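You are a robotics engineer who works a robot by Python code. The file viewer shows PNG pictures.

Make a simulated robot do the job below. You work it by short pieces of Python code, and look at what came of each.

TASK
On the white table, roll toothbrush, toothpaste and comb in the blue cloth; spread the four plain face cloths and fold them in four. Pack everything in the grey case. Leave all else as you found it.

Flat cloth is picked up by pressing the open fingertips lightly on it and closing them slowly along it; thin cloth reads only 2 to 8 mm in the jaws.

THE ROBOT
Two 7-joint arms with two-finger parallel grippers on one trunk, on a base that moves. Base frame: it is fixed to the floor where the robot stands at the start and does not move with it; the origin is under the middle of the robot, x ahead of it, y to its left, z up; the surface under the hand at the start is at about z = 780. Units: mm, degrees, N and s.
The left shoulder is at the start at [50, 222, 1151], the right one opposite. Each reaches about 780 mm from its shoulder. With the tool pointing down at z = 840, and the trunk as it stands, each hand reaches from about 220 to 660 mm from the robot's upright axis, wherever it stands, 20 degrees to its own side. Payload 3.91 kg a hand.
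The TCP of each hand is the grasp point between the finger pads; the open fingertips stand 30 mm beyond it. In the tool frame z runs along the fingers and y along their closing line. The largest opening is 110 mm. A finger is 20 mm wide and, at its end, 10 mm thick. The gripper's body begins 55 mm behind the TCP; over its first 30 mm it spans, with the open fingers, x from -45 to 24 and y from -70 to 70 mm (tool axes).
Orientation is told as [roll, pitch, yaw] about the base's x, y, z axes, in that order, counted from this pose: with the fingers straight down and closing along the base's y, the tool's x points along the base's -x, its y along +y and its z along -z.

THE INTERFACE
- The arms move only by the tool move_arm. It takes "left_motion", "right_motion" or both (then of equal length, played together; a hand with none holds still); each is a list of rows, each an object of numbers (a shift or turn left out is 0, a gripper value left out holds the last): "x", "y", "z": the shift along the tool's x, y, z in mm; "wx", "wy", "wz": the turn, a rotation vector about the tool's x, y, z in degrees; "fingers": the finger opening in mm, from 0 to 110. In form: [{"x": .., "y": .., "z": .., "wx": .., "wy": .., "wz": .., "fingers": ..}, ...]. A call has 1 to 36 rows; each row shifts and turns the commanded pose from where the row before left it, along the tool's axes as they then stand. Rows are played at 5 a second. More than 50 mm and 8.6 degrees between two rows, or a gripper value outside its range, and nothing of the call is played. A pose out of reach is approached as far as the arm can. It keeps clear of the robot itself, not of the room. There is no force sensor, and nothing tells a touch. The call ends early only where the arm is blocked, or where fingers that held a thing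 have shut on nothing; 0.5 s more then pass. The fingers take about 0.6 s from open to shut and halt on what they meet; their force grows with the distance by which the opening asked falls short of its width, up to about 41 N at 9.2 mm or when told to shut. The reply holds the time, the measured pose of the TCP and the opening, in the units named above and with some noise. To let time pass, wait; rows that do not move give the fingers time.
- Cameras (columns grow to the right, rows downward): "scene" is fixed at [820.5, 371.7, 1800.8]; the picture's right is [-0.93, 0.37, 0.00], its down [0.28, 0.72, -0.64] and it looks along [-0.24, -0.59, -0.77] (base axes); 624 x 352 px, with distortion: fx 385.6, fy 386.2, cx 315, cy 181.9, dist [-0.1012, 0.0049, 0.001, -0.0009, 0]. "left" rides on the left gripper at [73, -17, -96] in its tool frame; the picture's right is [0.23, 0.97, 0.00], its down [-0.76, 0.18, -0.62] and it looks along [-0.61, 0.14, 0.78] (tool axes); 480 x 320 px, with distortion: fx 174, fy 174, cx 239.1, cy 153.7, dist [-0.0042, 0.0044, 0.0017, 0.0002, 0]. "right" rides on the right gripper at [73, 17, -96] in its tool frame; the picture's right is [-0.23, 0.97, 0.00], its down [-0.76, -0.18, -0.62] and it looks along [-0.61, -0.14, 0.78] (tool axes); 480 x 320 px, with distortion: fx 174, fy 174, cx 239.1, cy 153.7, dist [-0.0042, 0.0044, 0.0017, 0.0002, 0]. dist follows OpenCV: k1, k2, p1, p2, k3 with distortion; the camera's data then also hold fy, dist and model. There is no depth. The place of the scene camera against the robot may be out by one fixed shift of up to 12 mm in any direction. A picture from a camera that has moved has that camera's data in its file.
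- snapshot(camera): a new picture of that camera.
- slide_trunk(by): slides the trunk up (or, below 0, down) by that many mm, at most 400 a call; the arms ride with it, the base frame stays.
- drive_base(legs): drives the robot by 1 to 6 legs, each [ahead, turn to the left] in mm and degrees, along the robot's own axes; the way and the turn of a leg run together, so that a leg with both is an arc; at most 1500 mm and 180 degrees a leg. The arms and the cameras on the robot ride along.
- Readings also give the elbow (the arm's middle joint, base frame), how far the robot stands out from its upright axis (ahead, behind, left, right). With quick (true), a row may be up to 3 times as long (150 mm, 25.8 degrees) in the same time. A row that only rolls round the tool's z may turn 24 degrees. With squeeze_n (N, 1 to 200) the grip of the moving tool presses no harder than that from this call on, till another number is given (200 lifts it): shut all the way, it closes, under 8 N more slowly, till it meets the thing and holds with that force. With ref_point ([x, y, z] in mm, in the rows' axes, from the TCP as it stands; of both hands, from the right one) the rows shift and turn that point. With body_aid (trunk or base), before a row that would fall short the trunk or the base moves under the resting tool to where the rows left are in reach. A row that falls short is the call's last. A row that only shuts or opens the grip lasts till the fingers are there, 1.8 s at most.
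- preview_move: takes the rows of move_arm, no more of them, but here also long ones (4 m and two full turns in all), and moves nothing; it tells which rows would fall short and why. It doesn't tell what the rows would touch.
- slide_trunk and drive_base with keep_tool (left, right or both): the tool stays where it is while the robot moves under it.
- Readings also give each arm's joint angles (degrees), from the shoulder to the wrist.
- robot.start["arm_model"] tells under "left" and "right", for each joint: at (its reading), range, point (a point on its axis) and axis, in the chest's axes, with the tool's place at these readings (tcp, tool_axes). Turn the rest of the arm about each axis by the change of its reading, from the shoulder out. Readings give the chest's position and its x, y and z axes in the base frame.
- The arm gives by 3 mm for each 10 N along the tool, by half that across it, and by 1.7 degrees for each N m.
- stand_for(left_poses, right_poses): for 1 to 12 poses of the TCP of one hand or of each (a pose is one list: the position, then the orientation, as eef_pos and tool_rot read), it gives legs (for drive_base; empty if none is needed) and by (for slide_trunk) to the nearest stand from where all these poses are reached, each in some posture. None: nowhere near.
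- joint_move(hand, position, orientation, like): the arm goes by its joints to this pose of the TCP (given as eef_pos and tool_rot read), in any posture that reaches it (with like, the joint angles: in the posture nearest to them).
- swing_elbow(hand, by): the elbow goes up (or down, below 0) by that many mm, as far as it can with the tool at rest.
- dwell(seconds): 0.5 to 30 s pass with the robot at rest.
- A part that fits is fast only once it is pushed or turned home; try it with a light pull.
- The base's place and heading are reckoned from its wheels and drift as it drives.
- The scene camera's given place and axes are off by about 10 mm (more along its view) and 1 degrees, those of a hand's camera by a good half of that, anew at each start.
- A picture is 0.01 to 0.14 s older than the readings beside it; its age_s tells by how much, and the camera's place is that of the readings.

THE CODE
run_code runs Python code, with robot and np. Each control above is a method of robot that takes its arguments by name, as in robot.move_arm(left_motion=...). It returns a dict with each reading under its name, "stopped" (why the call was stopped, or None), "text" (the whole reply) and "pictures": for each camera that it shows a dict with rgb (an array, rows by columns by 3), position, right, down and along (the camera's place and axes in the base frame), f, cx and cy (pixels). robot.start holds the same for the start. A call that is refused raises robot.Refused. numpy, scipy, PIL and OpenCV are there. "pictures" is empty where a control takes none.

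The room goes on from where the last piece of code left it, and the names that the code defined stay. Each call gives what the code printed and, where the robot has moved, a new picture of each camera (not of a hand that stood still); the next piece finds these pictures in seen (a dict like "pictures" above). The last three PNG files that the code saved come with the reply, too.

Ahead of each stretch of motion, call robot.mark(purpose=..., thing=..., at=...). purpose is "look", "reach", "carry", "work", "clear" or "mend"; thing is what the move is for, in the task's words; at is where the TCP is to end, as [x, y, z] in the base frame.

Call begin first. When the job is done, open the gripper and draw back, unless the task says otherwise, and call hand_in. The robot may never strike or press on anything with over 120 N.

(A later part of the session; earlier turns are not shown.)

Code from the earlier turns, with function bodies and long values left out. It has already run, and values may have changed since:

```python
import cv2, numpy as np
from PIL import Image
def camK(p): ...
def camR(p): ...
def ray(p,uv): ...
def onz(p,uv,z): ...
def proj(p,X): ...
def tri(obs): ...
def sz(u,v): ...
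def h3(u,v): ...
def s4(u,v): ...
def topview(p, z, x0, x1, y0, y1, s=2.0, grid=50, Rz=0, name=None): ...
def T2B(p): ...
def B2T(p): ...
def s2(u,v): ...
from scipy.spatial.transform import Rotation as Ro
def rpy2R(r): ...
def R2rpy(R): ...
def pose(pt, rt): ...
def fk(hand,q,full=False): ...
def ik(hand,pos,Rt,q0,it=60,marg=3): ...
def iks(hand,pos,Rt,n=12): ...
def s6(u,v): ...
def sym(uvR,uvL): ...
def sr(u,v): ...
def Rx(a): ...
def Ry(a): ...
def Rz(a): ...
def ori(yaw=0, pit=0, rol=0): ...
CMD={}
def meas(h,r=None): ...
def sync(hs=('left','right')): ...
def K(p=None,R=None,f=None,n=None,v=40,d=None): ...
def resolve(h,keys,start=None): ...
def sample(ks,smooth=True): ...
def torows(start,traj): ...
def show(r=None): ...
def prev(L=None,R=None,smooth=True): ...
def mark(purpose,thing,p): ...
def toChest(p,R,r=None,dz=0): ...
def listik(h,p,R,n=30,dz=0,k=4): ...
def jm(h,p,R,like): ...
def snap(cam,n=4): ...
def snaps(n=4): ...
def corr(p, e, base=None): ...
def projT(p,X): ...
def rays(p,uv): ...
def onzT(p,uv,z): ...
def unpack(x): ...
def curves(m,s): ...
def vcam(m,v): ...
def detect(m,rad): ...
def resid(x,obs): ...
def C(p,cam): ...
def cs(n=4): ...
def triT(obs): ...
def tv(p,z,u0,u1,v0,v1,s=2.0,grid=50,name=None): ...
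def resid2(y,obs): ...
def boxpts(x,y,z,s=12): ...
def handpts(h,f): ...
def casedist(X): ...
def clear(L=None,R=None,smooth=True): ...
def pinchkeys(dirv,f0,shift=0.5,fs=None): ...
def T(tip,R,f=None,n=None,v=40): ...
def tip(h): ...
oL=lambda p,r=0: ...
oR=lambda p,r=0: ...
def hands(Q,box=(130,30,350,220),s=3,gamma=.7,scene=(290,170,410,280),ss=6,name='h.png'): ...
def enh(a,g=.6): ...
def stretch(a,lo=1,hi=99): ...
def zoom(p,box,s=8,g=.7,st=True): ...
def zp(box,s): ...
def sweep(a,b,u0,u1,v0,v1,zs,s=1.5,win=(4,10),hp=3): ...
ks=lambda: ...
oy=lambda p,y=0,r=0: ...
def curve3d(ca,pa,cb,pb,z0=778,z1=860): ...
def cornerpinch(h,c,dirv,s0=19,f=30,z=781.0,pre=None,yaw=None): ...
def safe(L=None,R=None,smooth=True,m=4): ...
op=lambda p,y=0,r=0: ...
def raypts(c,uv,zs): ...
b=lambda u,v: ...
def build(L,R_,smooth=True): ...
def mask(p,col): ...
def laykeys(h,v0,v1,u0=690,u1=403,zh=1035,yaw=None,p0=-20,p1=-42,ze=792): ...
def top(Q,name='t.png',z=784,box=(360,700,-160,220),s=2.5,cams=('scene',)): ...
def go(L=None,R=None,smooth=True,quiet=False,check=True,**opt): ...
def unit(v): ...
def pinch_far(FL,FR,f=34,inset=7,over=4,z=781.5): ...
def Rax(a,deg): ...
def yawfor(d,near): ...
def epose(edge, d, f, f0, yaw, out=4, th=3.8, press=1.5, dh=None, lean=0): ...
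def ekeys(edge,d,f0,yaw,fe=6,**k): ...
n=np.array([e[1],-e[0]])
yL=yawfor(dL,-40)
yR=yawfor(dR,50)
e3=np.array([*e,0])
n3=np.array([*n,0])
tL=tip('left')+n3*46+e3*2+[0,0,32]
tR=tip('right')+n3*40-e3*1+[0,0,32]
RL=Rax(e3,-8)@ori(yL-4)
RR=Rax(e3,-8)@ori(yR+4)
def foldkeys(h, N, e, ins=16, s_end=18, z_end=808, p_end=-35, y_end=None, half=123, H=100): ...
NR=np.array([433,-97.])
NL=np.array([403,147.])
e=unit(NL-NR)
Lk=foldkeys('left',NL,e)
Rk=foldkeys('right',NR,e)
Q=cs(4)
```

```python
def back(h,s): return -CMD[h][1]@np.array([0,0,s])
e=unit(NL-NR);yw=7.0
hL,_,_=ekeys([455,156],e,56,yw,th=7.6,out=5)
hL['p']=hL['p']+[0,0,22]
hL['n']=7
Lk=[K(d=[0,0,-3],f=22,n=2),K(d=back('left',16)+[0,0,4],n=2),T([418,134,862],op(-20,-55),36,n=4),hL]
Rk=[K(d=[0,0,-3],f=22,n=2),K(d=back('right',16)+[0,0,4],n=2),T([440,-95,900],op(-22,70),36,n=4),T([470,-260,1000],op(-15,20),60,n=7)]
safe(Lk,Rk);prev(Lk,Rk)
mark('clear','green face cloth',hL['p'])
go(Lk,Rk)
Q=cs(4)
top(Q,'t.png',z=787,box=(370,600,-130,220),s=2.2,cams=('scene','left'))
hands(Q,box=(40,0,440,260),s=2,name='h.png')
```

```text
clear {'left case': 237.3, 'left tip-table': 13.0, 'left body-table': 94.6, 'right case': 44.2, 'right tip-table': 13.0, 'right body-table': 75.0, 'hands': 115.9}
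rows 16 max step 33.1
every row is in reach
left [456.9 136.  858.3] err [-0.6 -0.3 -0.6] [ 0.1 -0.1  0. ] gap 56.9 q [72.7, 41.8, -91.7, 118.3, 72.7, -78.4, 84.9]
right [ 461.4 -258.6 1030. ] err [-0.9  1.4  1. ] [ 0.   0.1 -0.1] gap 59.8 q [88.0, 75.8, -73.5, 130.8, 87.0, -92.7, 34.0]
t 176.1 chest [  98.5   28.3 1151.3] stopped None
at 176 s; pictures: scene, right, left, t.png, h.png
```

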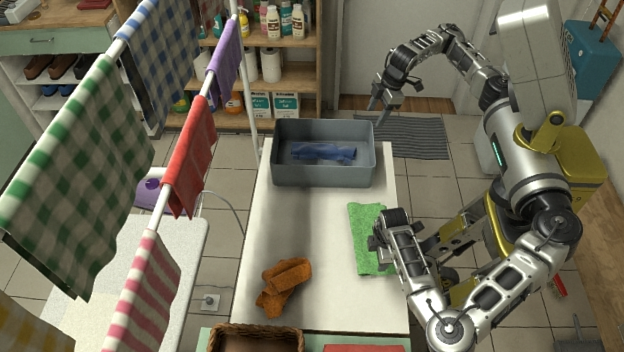

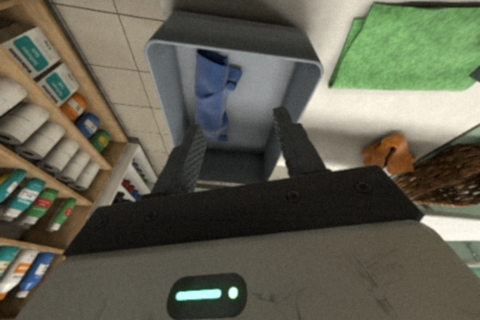

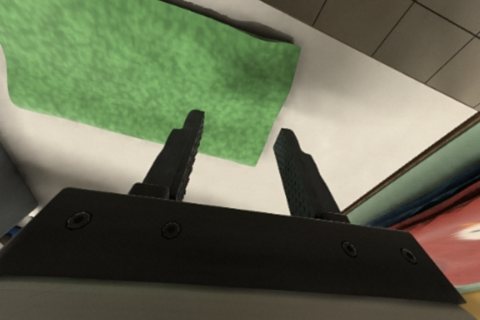

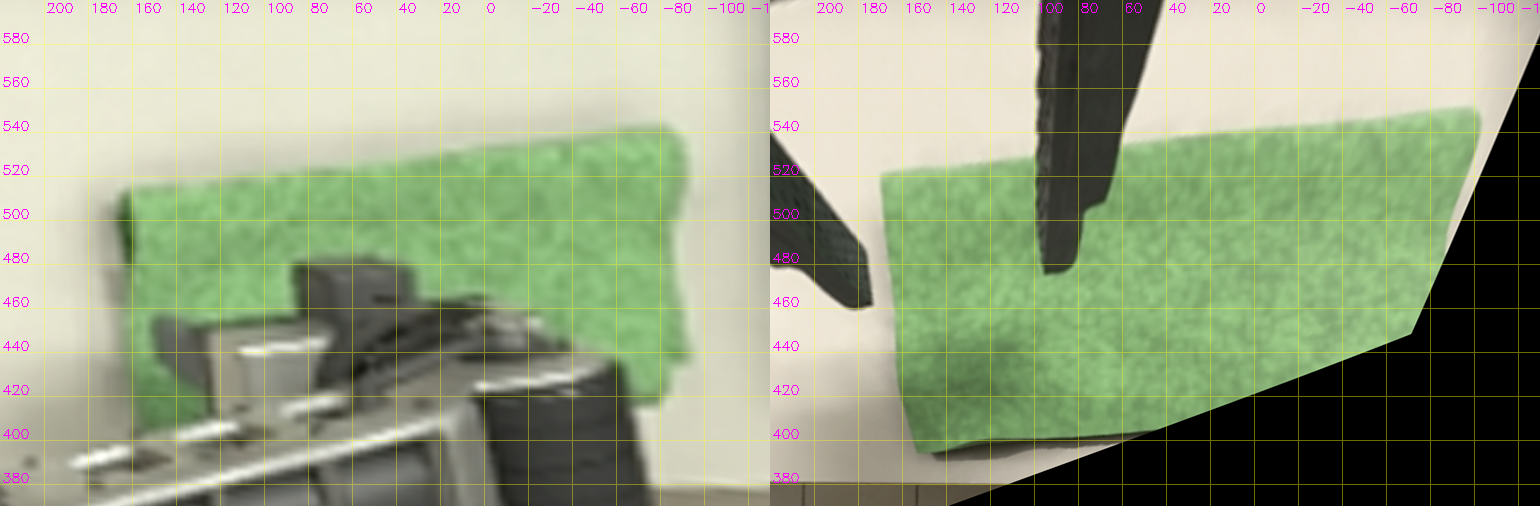

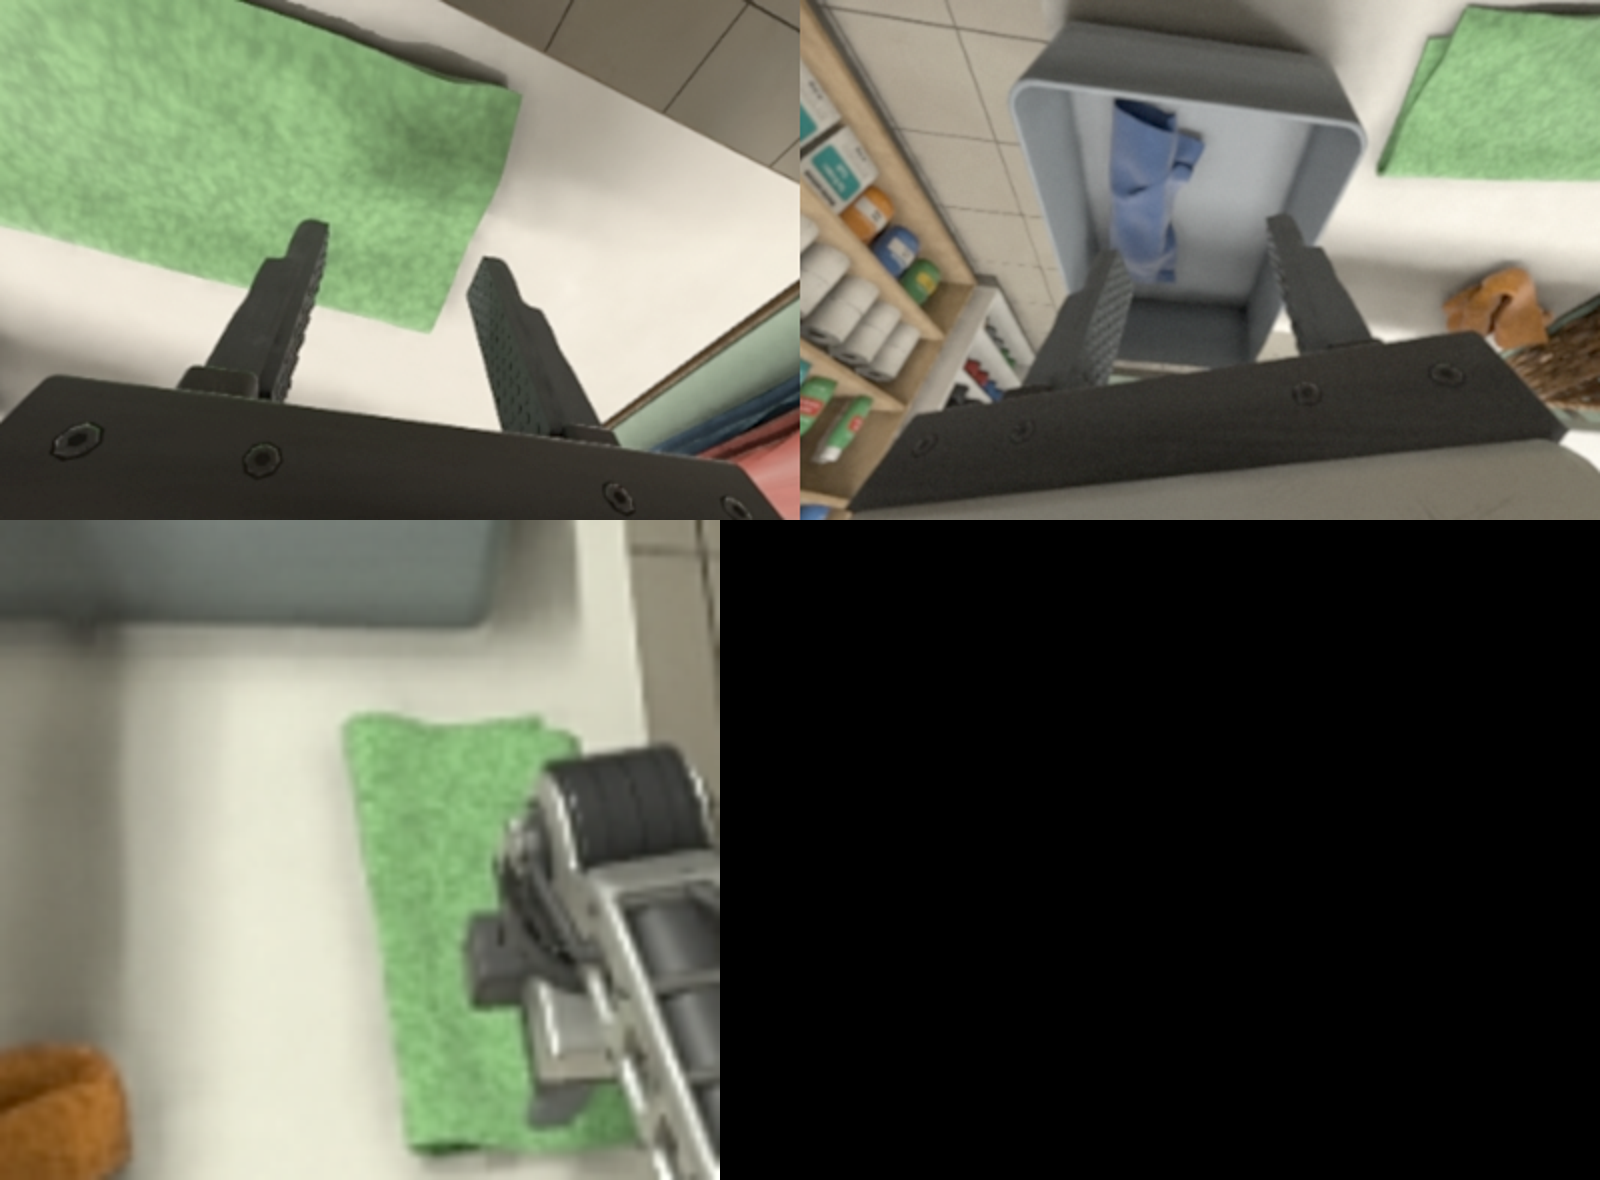

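```python
Q=cs(8)
a=Q['right']['rgb'][0:180,130:330];Image.fromarray(enh(a,.75)).resize((1000,900),Image.BICUBIC).save('a.png')
top(Q,'t.png',z=795,box=(440,800,-380,-140),s=2.5,cams=('scene','right'))
top(Q,'u.png',z=786,box=(370,600,-130,220),s=2.2,cams=('right','left'))
```

```text
at 176 s; pictures: a.png, t.png, u.png
```

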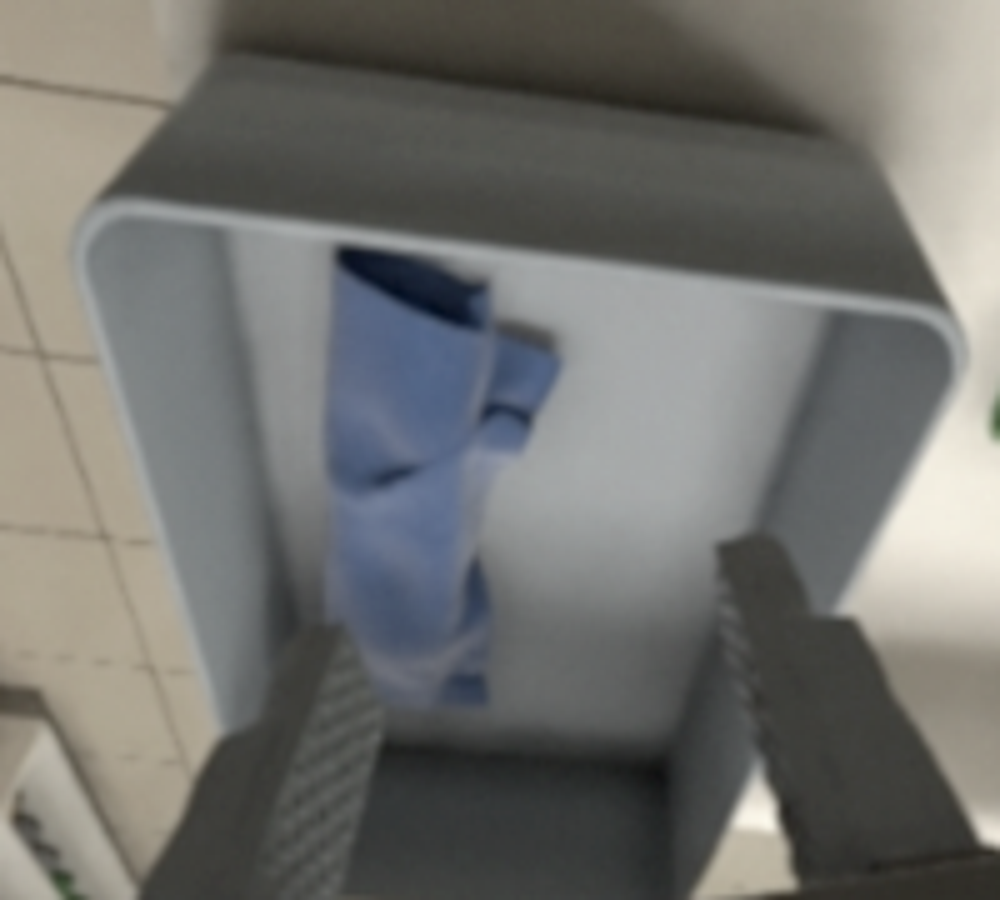

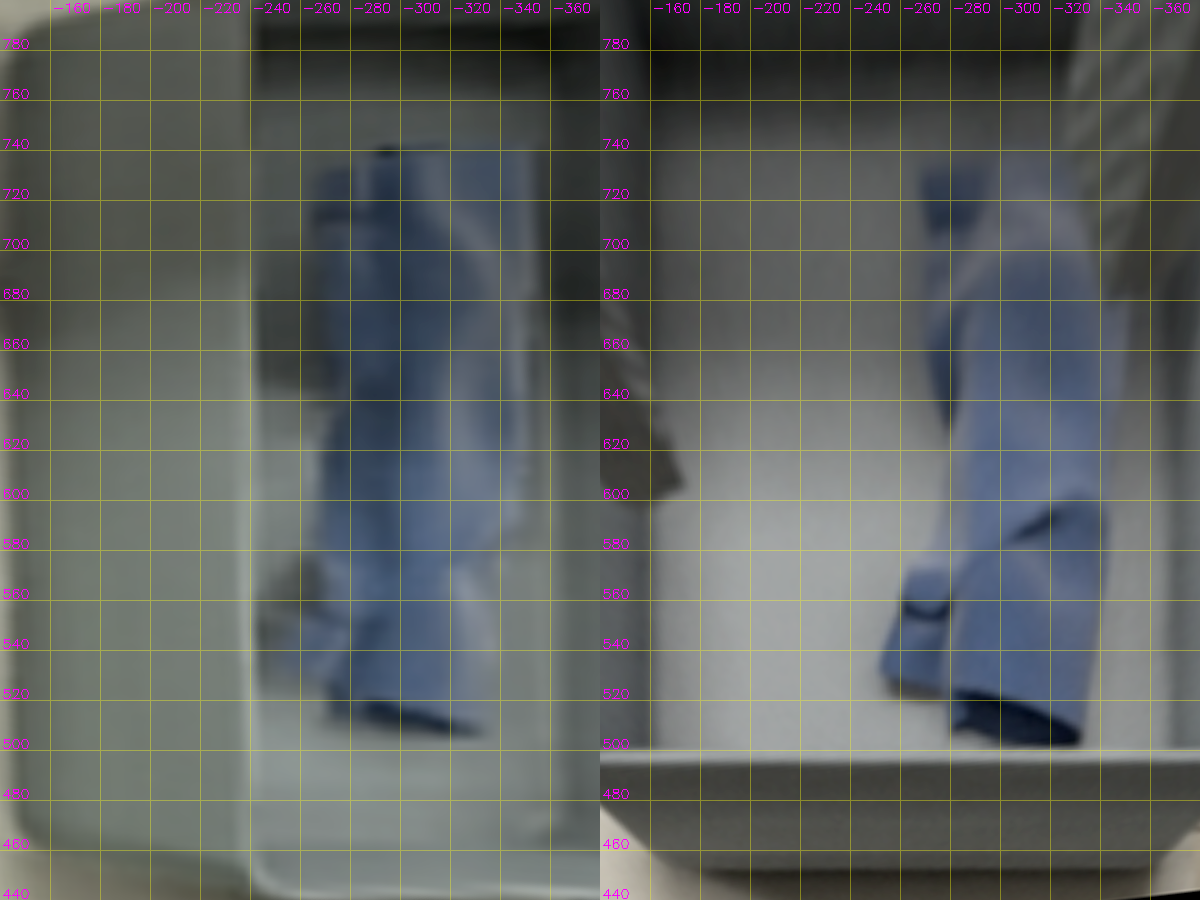

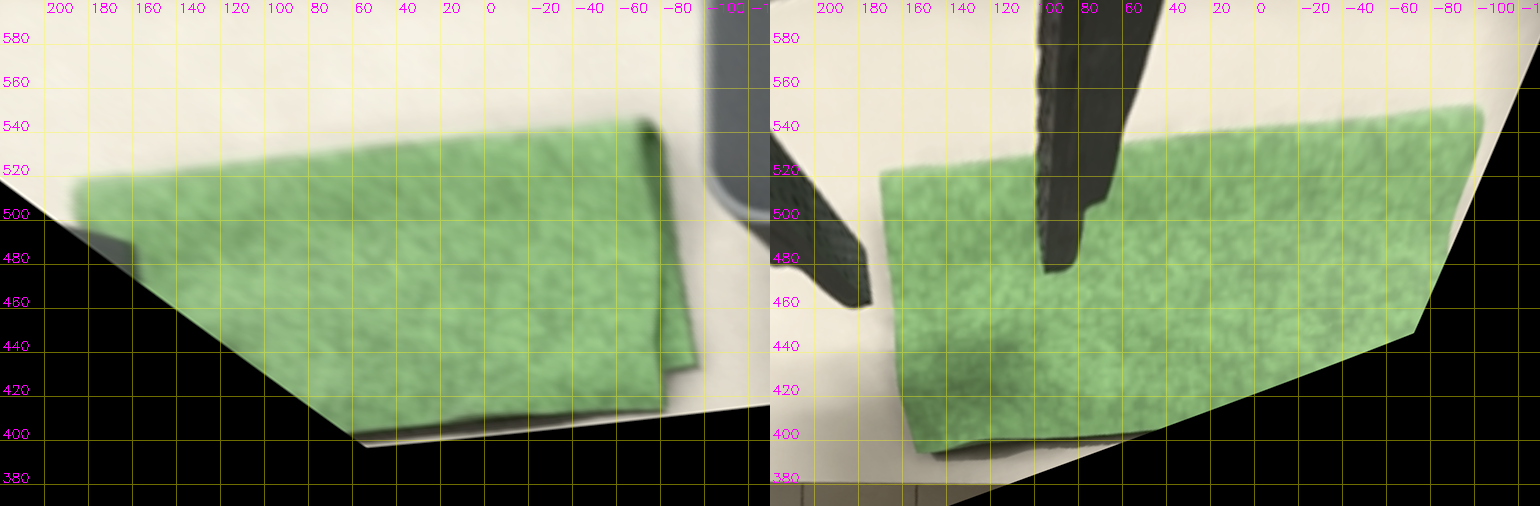

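```python
sync(('left',))
hL,dnL,cL=ekeys([458,161],e,56,yw,th=7.6,out=5,fe=10)
dnL['n']=4
safe([dnL],None)
mark('reach','green face cloth',dnL['p'])
go([dnL],None)
mark('work','green face cloth',cL[-2]['p'])
go(cL,None,smooth=False)
Q=cs(4)
hands(Q,box=(130,30,350,200),s=3,name='h.png')
```

```text
clear {'left case': 239.0, 'left tip-table': -1.0, 'left body-table': 81.5, 'hands': 309.8}
left [460.6 141.1 814.1] err [ 0.2 -0.1  1.2] [-0.2 -0.1 -0.2] gap 55.8 q [68.9, 41.5, -95.4, 114.0, 68.1, -72.9, 82.5]
right [ 461.2 -258.3 1029.8] err [-1.1  1.7  0.8] [-0.1  0.  -0.2] gap 59.8 q [88.0, 75.8, -73.5, 130.8, 87.0, -92.8, 34.1]
t 177.5 chest [  98.3   28.2 1151.1] stopped None
left [462.4 124.4 813.9] err [-0.1  0.4  0.7] [-0.1 -0.3 -0.3] gap 10.4 q [65.0, 45.1, -92.5, 114.8, 68.5, -62.2, 78.4]
right [ 461.1 -258.2 1030. ] err [-1.1  1.8  1. ] [-0.1  0.  -0.2] gap 59.8 q [88.1, 75.8, -73.5, 130.8, 87.0, -92.8, 34.1]
t 180.2 chest [  98.3   28.3 1151. ] stopped None
at 180 s; pictures: scene, left, h.png
```

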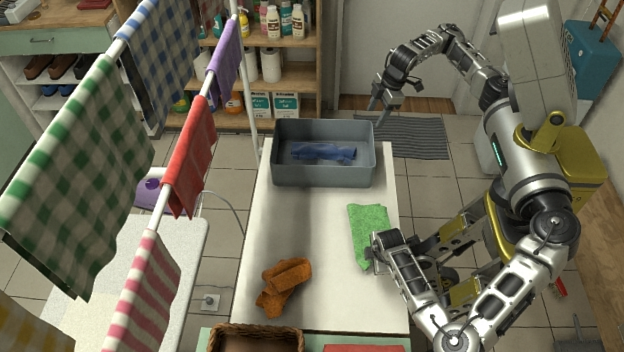

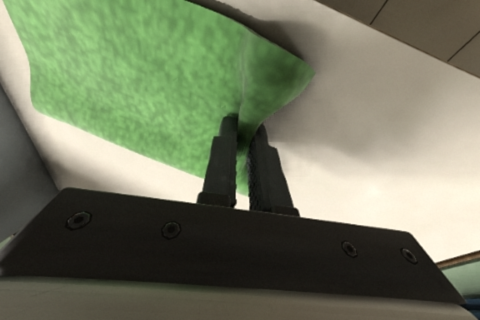

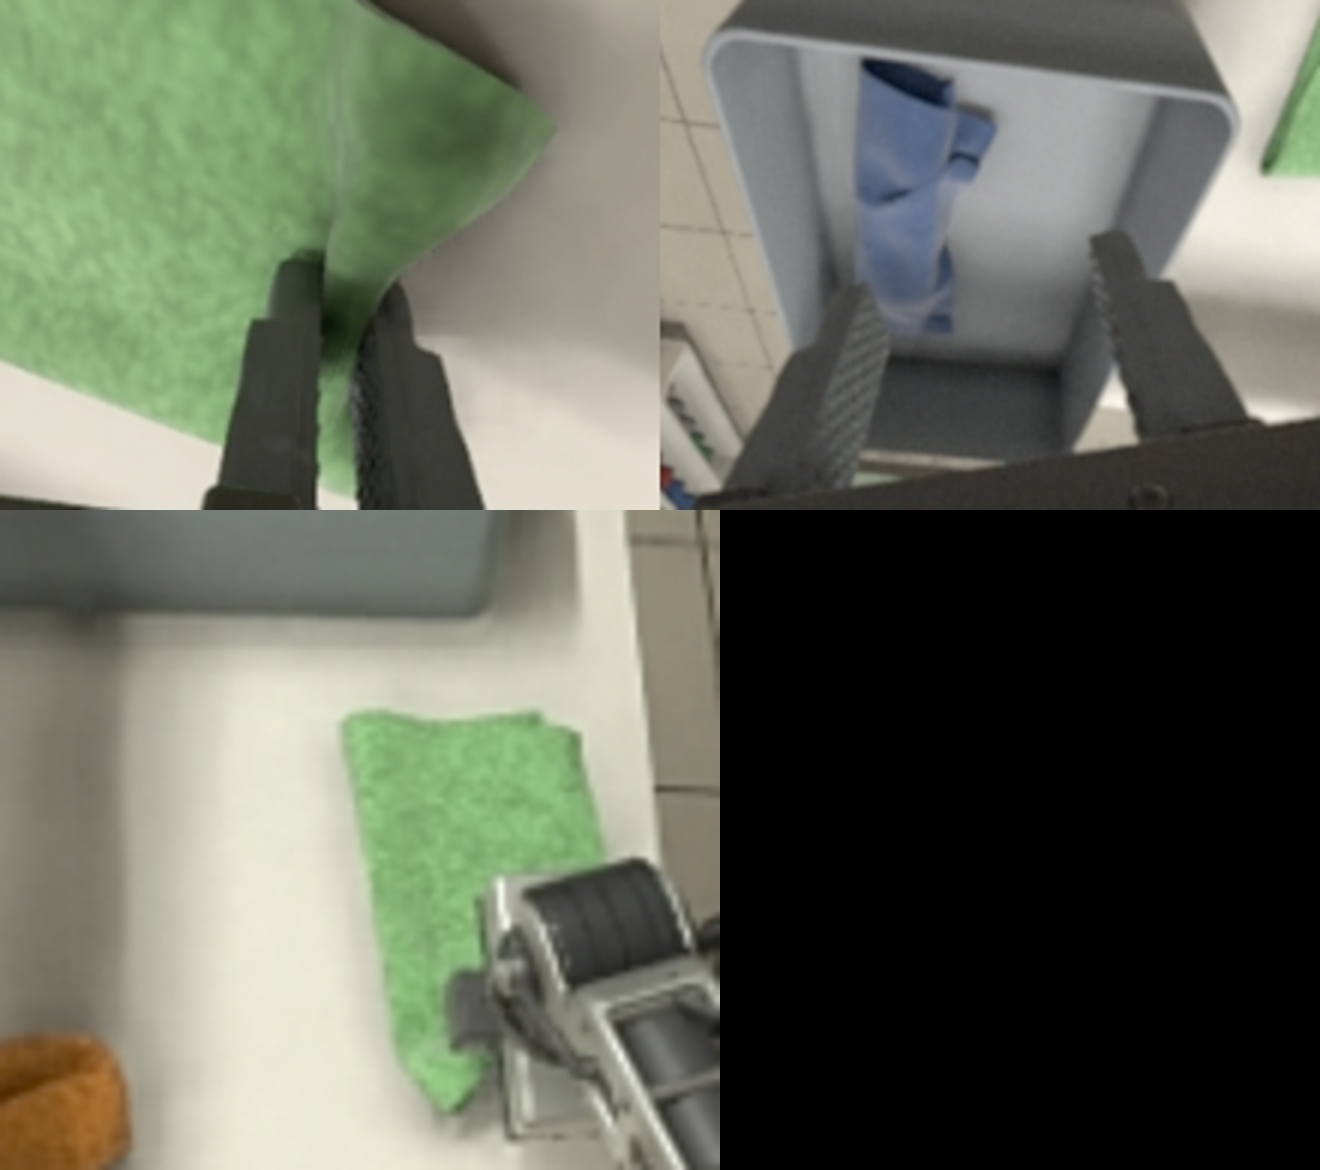

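```python
e3=np.array([*e,0]);n3=np.array([e[1],-e[0],0])
t1=tip('left')+e3*55+n3*8+[0,0,34]
Lk=[K(d=[0,3,9],n=1),T(t1,Rax(n3,4)@ori(yw),n=4)]
safe(Lk,None)
mark('work','green face cloth',Lk[-1]['p'])
go(Lk,None)
Q=cs(4)
top(Q,'t.png',z=786,box=(370,600,-130,240),s=1.5,cams=('scene','left','right'))
hands(Q,box=(40,0,480,260),s=2,name='h.png')
```

```text
clear {'left case': 239.9, 'left tip-table': 9.0, 'left body-table': 77.6, 'hands': 307.2}
left [465.7 168.4 849.1] err [ 0.5 -0.2  0.6] [ 0.1 -0.1 -0.1] gap 7.9 q [75.5, 40.5, -95.7, 114.8, 72.9, -85.2, 83.6]
right [ 461.3 -258.3 1029.9] err [-0.9  1.7  0.9] [-0.1  0.  -0.2] gap 59.8 q [88.1, 75.7, -73.4, 130.8, 87.1, -92.8, 34.1]
t 182.1 chest [  98.5   28.2 1150.6] stopped None
at 182 s; pictures: scene, left, t.png, h.png
```

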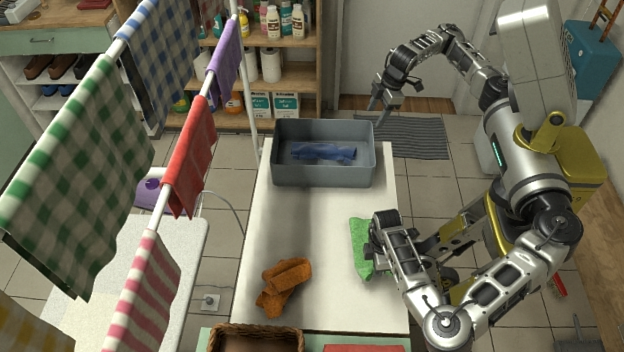

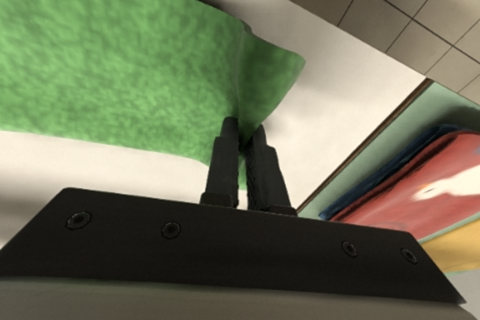

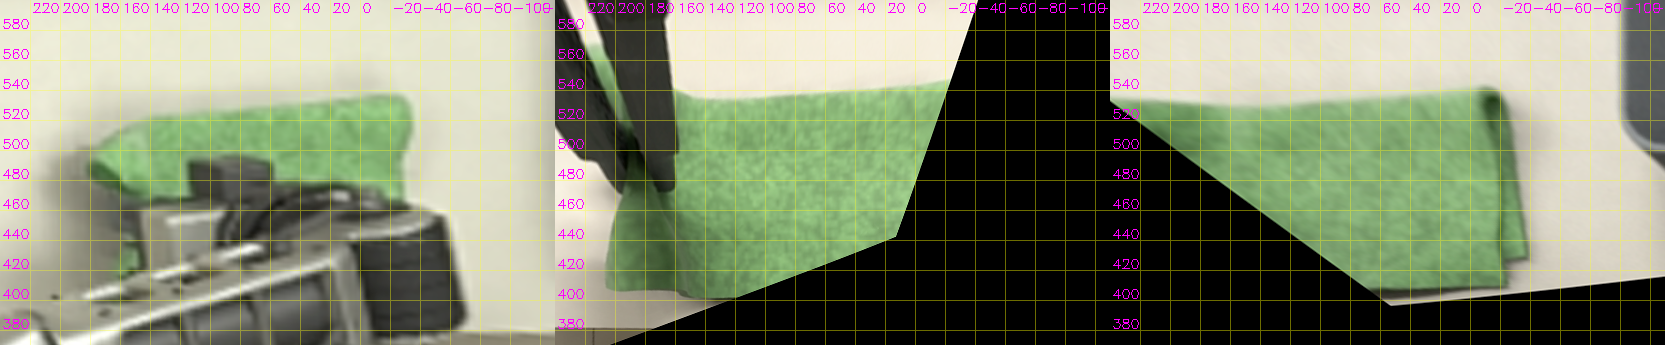

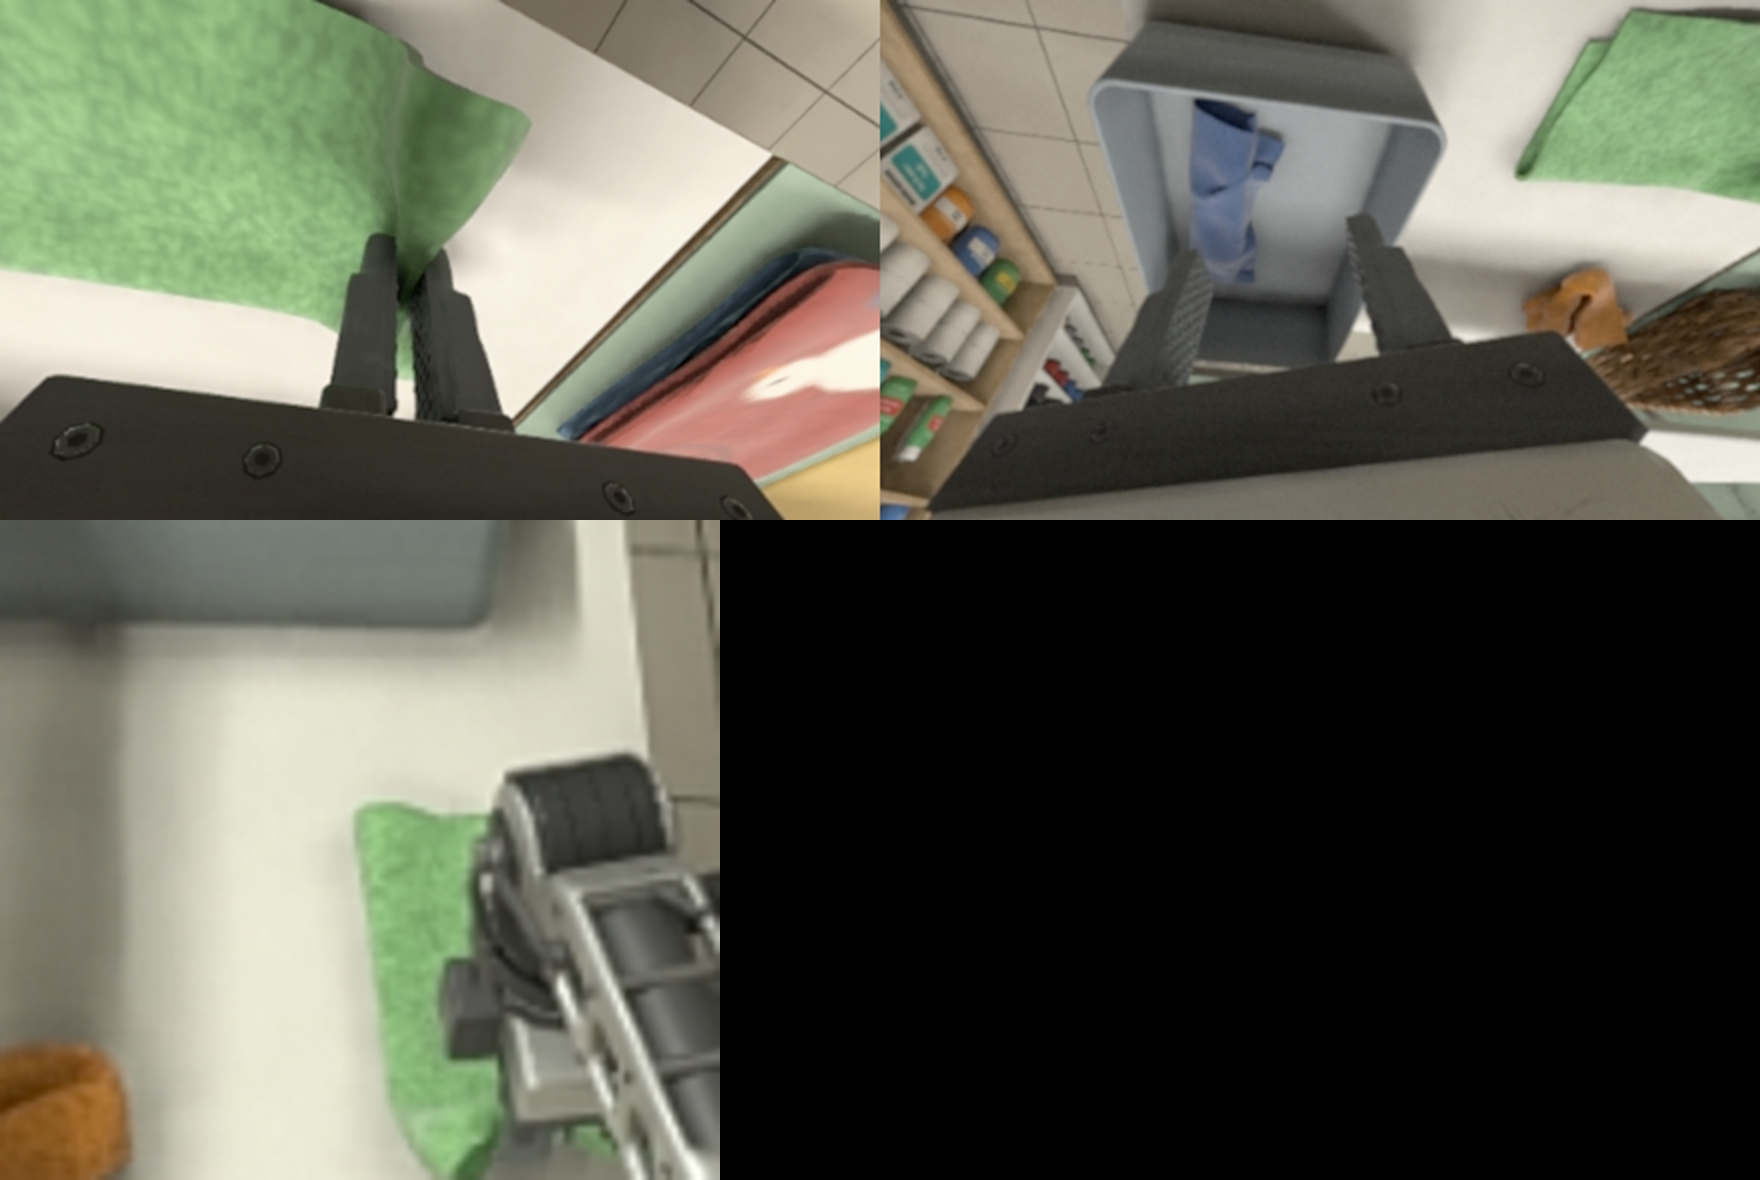

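```python
def fold2keys(h,E,d,s_end=50,z_end=814,lean=32,H=85,yaw=None):
    # E: point of the far end on the grip line, d: direction from that end to the hand
    d3=unit(np.array([d[0],d[1],0.]));a3=np.cross([0,0,1],d3);t0=tip(h);E3=np.array([E[0],E[1],780.])
    s0=(t0-E3)@d3;w0=(t0-E3)@a3
    R1=Rax(a3,-lean)@ori(yawfor(d3,0) if yaw is None else yaw);R0_=CMD[h][1];rv=Ro.from_matrix(R1@R0_.T).as_rotvec();ks=[]
    z0=t0[2]-780;z1=z_end-780
    for a,zz,c,nn in ((.14,.62,.35,2),(.38,1.,.8,2),(.62,.96,1,2),(.85,.55,1,2),(1,0,1,2)):
        p=E3+d3*(s0+(s_end-s0)*a)+a3*w0*(1-c);p[2]=780+z0+(z1-z0)*a+zz*(H-(z0+z1)/2)
        ks.append(T(p,Ro.from_rotvec(rv*min(1,a*1.1)).as_matrix()@R0_,n=nn))
    return ks
e=unit(np.array([-np.sin(np.radians(4.5)),np.cos(np.radians(4.5))]))
Lk=fold2keys('left',[479,-29],e,s_end=54,z_end=818)
for k in Lk: print((k['p']+k['R']@[0,0,30]).round())
safe(Lk,None);prev(Lk,None)
mark('work','green face cloth',Lk[-1]['p'])
go(Lk,None)
Q=cs(4)
top(Q,'t.png',z=790,box=(370,600,-130,200),s=1.6,cams=('scene','left','right'))
hands(Q,box=(40,0,480,260),s=2,name='h.png')
```

```text
[466. 150. 847.]
[468. 115. 865.]
[470.  80. 863.]
[473.  47. 844.]
[475.  25. 818.]
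clear {'left case': 55.6, 'left tip-table': 30.6, 'left body-table': 79.9, 'hands': 65.7}
rows 10 max step 21.5
every row is in reach
left [476.    9.  843.5] err [ 0.  -0.   0.1] [ 0.  -0.2  0.1] gap 7.6 q [82.8, -11.0, -111.6, 71.0, 88.7, -100.6, 88.7]
right [ 461.4 -258.1 1029.9] err [-0.8  1.9  0.9] [-0.1  0.  -0.2] gap 59.8 q [87.8, 75.8, -73.7, 130.9, 86.6, -92.4, 34.1]
t 184.6 chest [  98.4   28.4 1153.4] stopped None
at 185 s; pictures: scene, left, t.png, h.png
```

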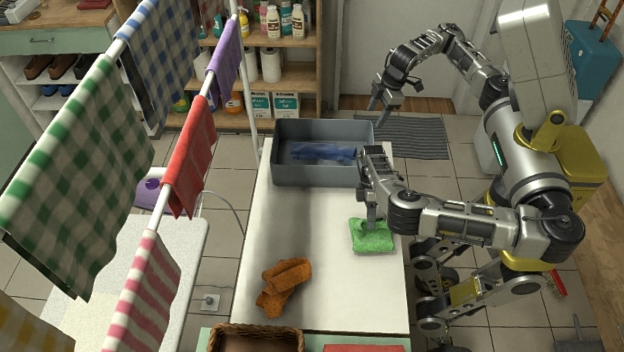

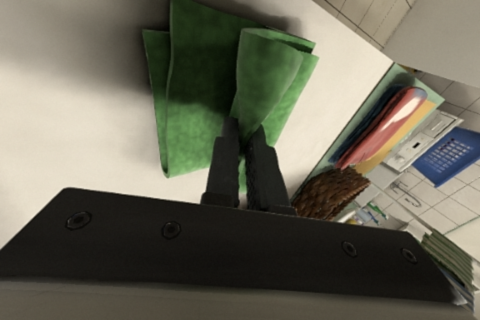

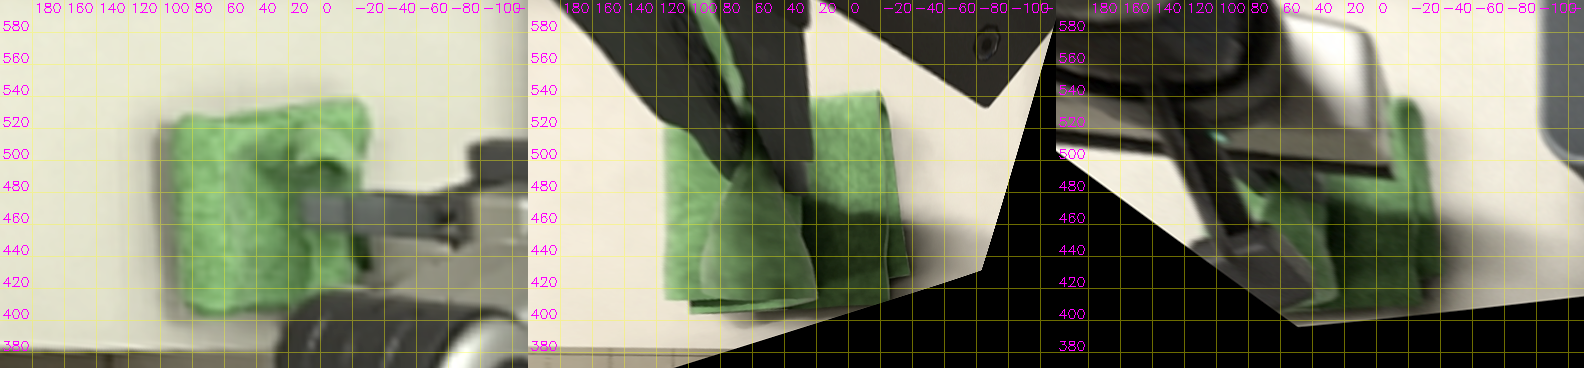

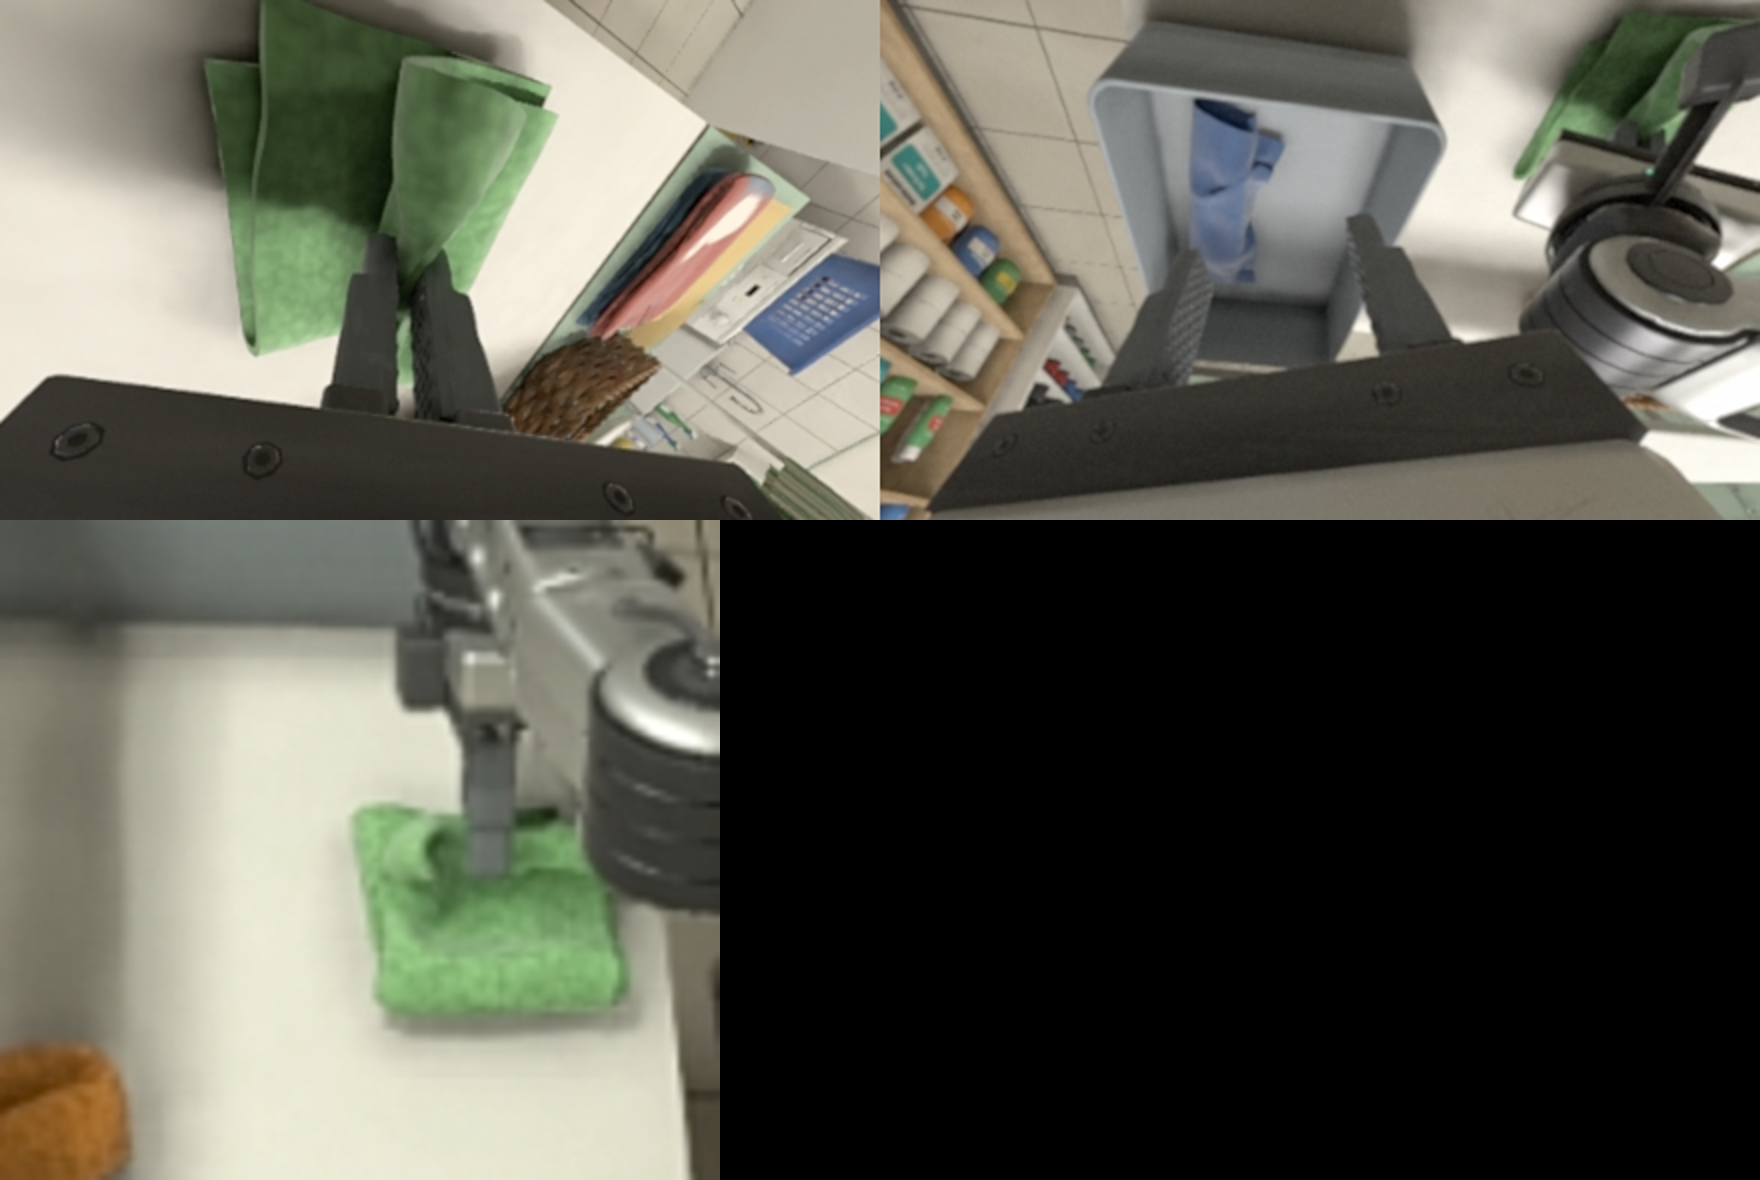

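```python
e3=np.array([*e,0])
Lk=[K(d=-e3*14+[2,0,-5],n=2),K(d=-e3*2+[0,0,3],f=42,n=3),K(d=back('left',30)+[0,0,6],n=3),T([490,20,900],op(-5,0,18),44,n=3),T([570,200,930],op(-10,-10,0),50,n=7)]
safe(Lk,None);prev(Lk,None)
mark('work','green face cloth',CMD['left'][0]-e3*14)
go(Lk[:1],None,quiet=True)
mark('clear','green face cloth',Lk[-1]['p'])
go(Lk[1:],None)
Q=cs(4)
top(Q,'t.png',z=790,box=(370,600,-130,200),s=2.2,cams=('scene','right'))
hands(Q,box=(40,0,480,260),s=2,name='h.png')
```

```text
clear {'left case': 39.3, 'left tip-table': 19.6, 'left body-table': 74.9, 'hands': 33.1}
rows 18 max step 40.2
every row is in reach
left [564.1 200.1 959.9] err [-0.7  0.1  0.4] [ 0.  -0.2 -0.1] gap 50.8 q [96.5, 44.5, -98.8, 106.3, 84.1, -79.8, 52.7]
right [ 461.3 -258.2 1029.9] err [-0.9  1.8  0.9] [-0.1  0.  -0.2] gap 59.8 q [90.7, 75.9, -76.3, 130.8, 87.4, -92.2, 34.1]
t 189.5 chest [  98.5   28.4 1150.5] stopped None
at 189 s; pictures: scene, left, t.png, h.png
```

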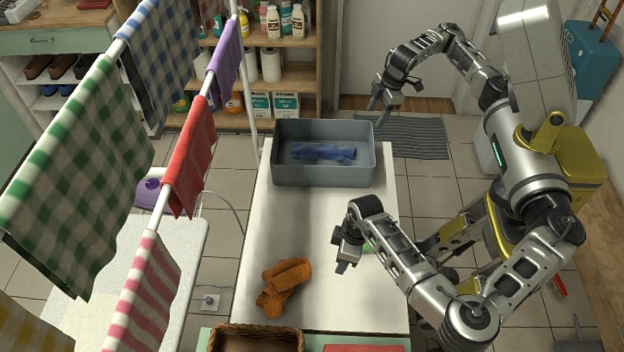

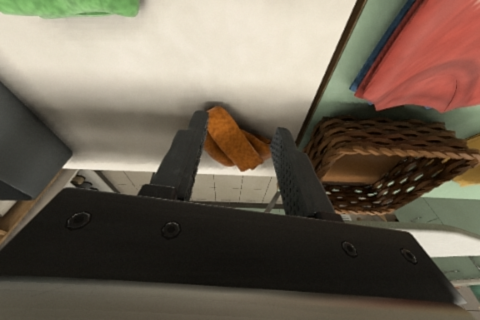

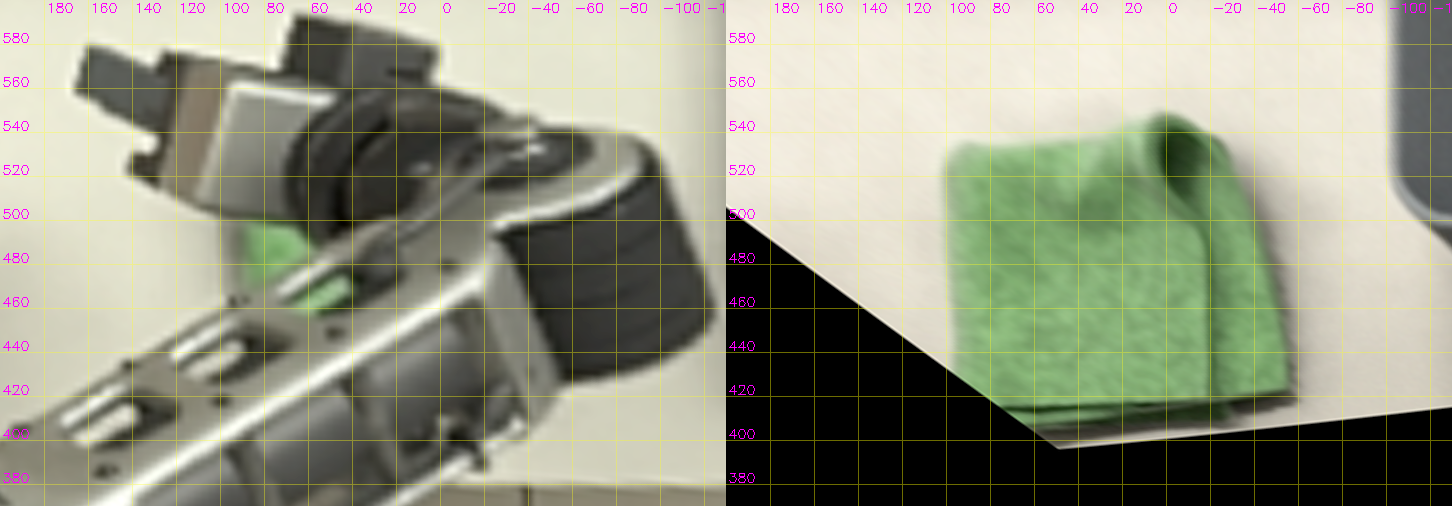

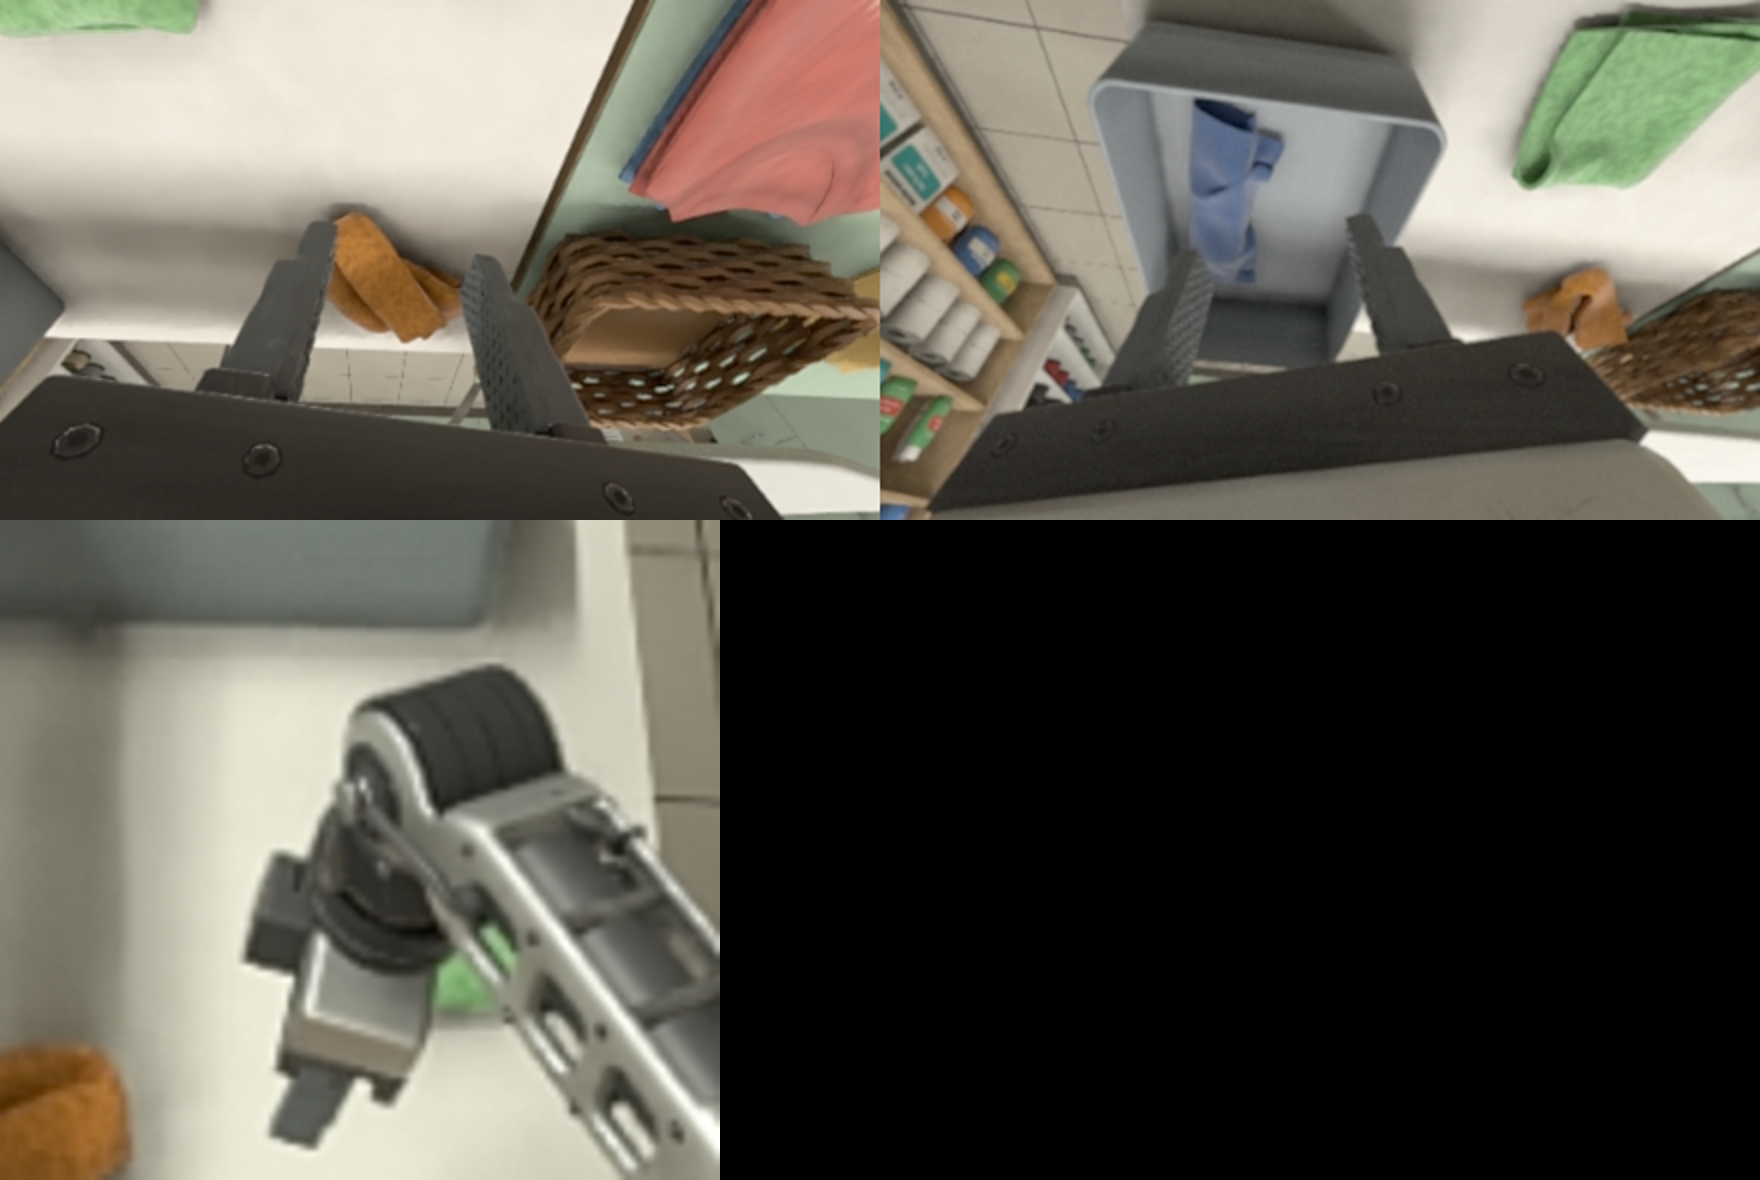

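```python
Q=cs(8)
a=Q['right']['rgb'][0:110,340:480];a=Image.fromarray(enh(a,.9)).resize((1120,880),Image.BICUBIC);a.save('a.png')
a=Q['left']['rgb'][0:50,0:160];a=Image.fromarray(enh(a,.9)).resize((1120,350),Image.BICUBIC);a.save('b.png')
```

```text
at 189 s; pictures: a.png, b.png
```

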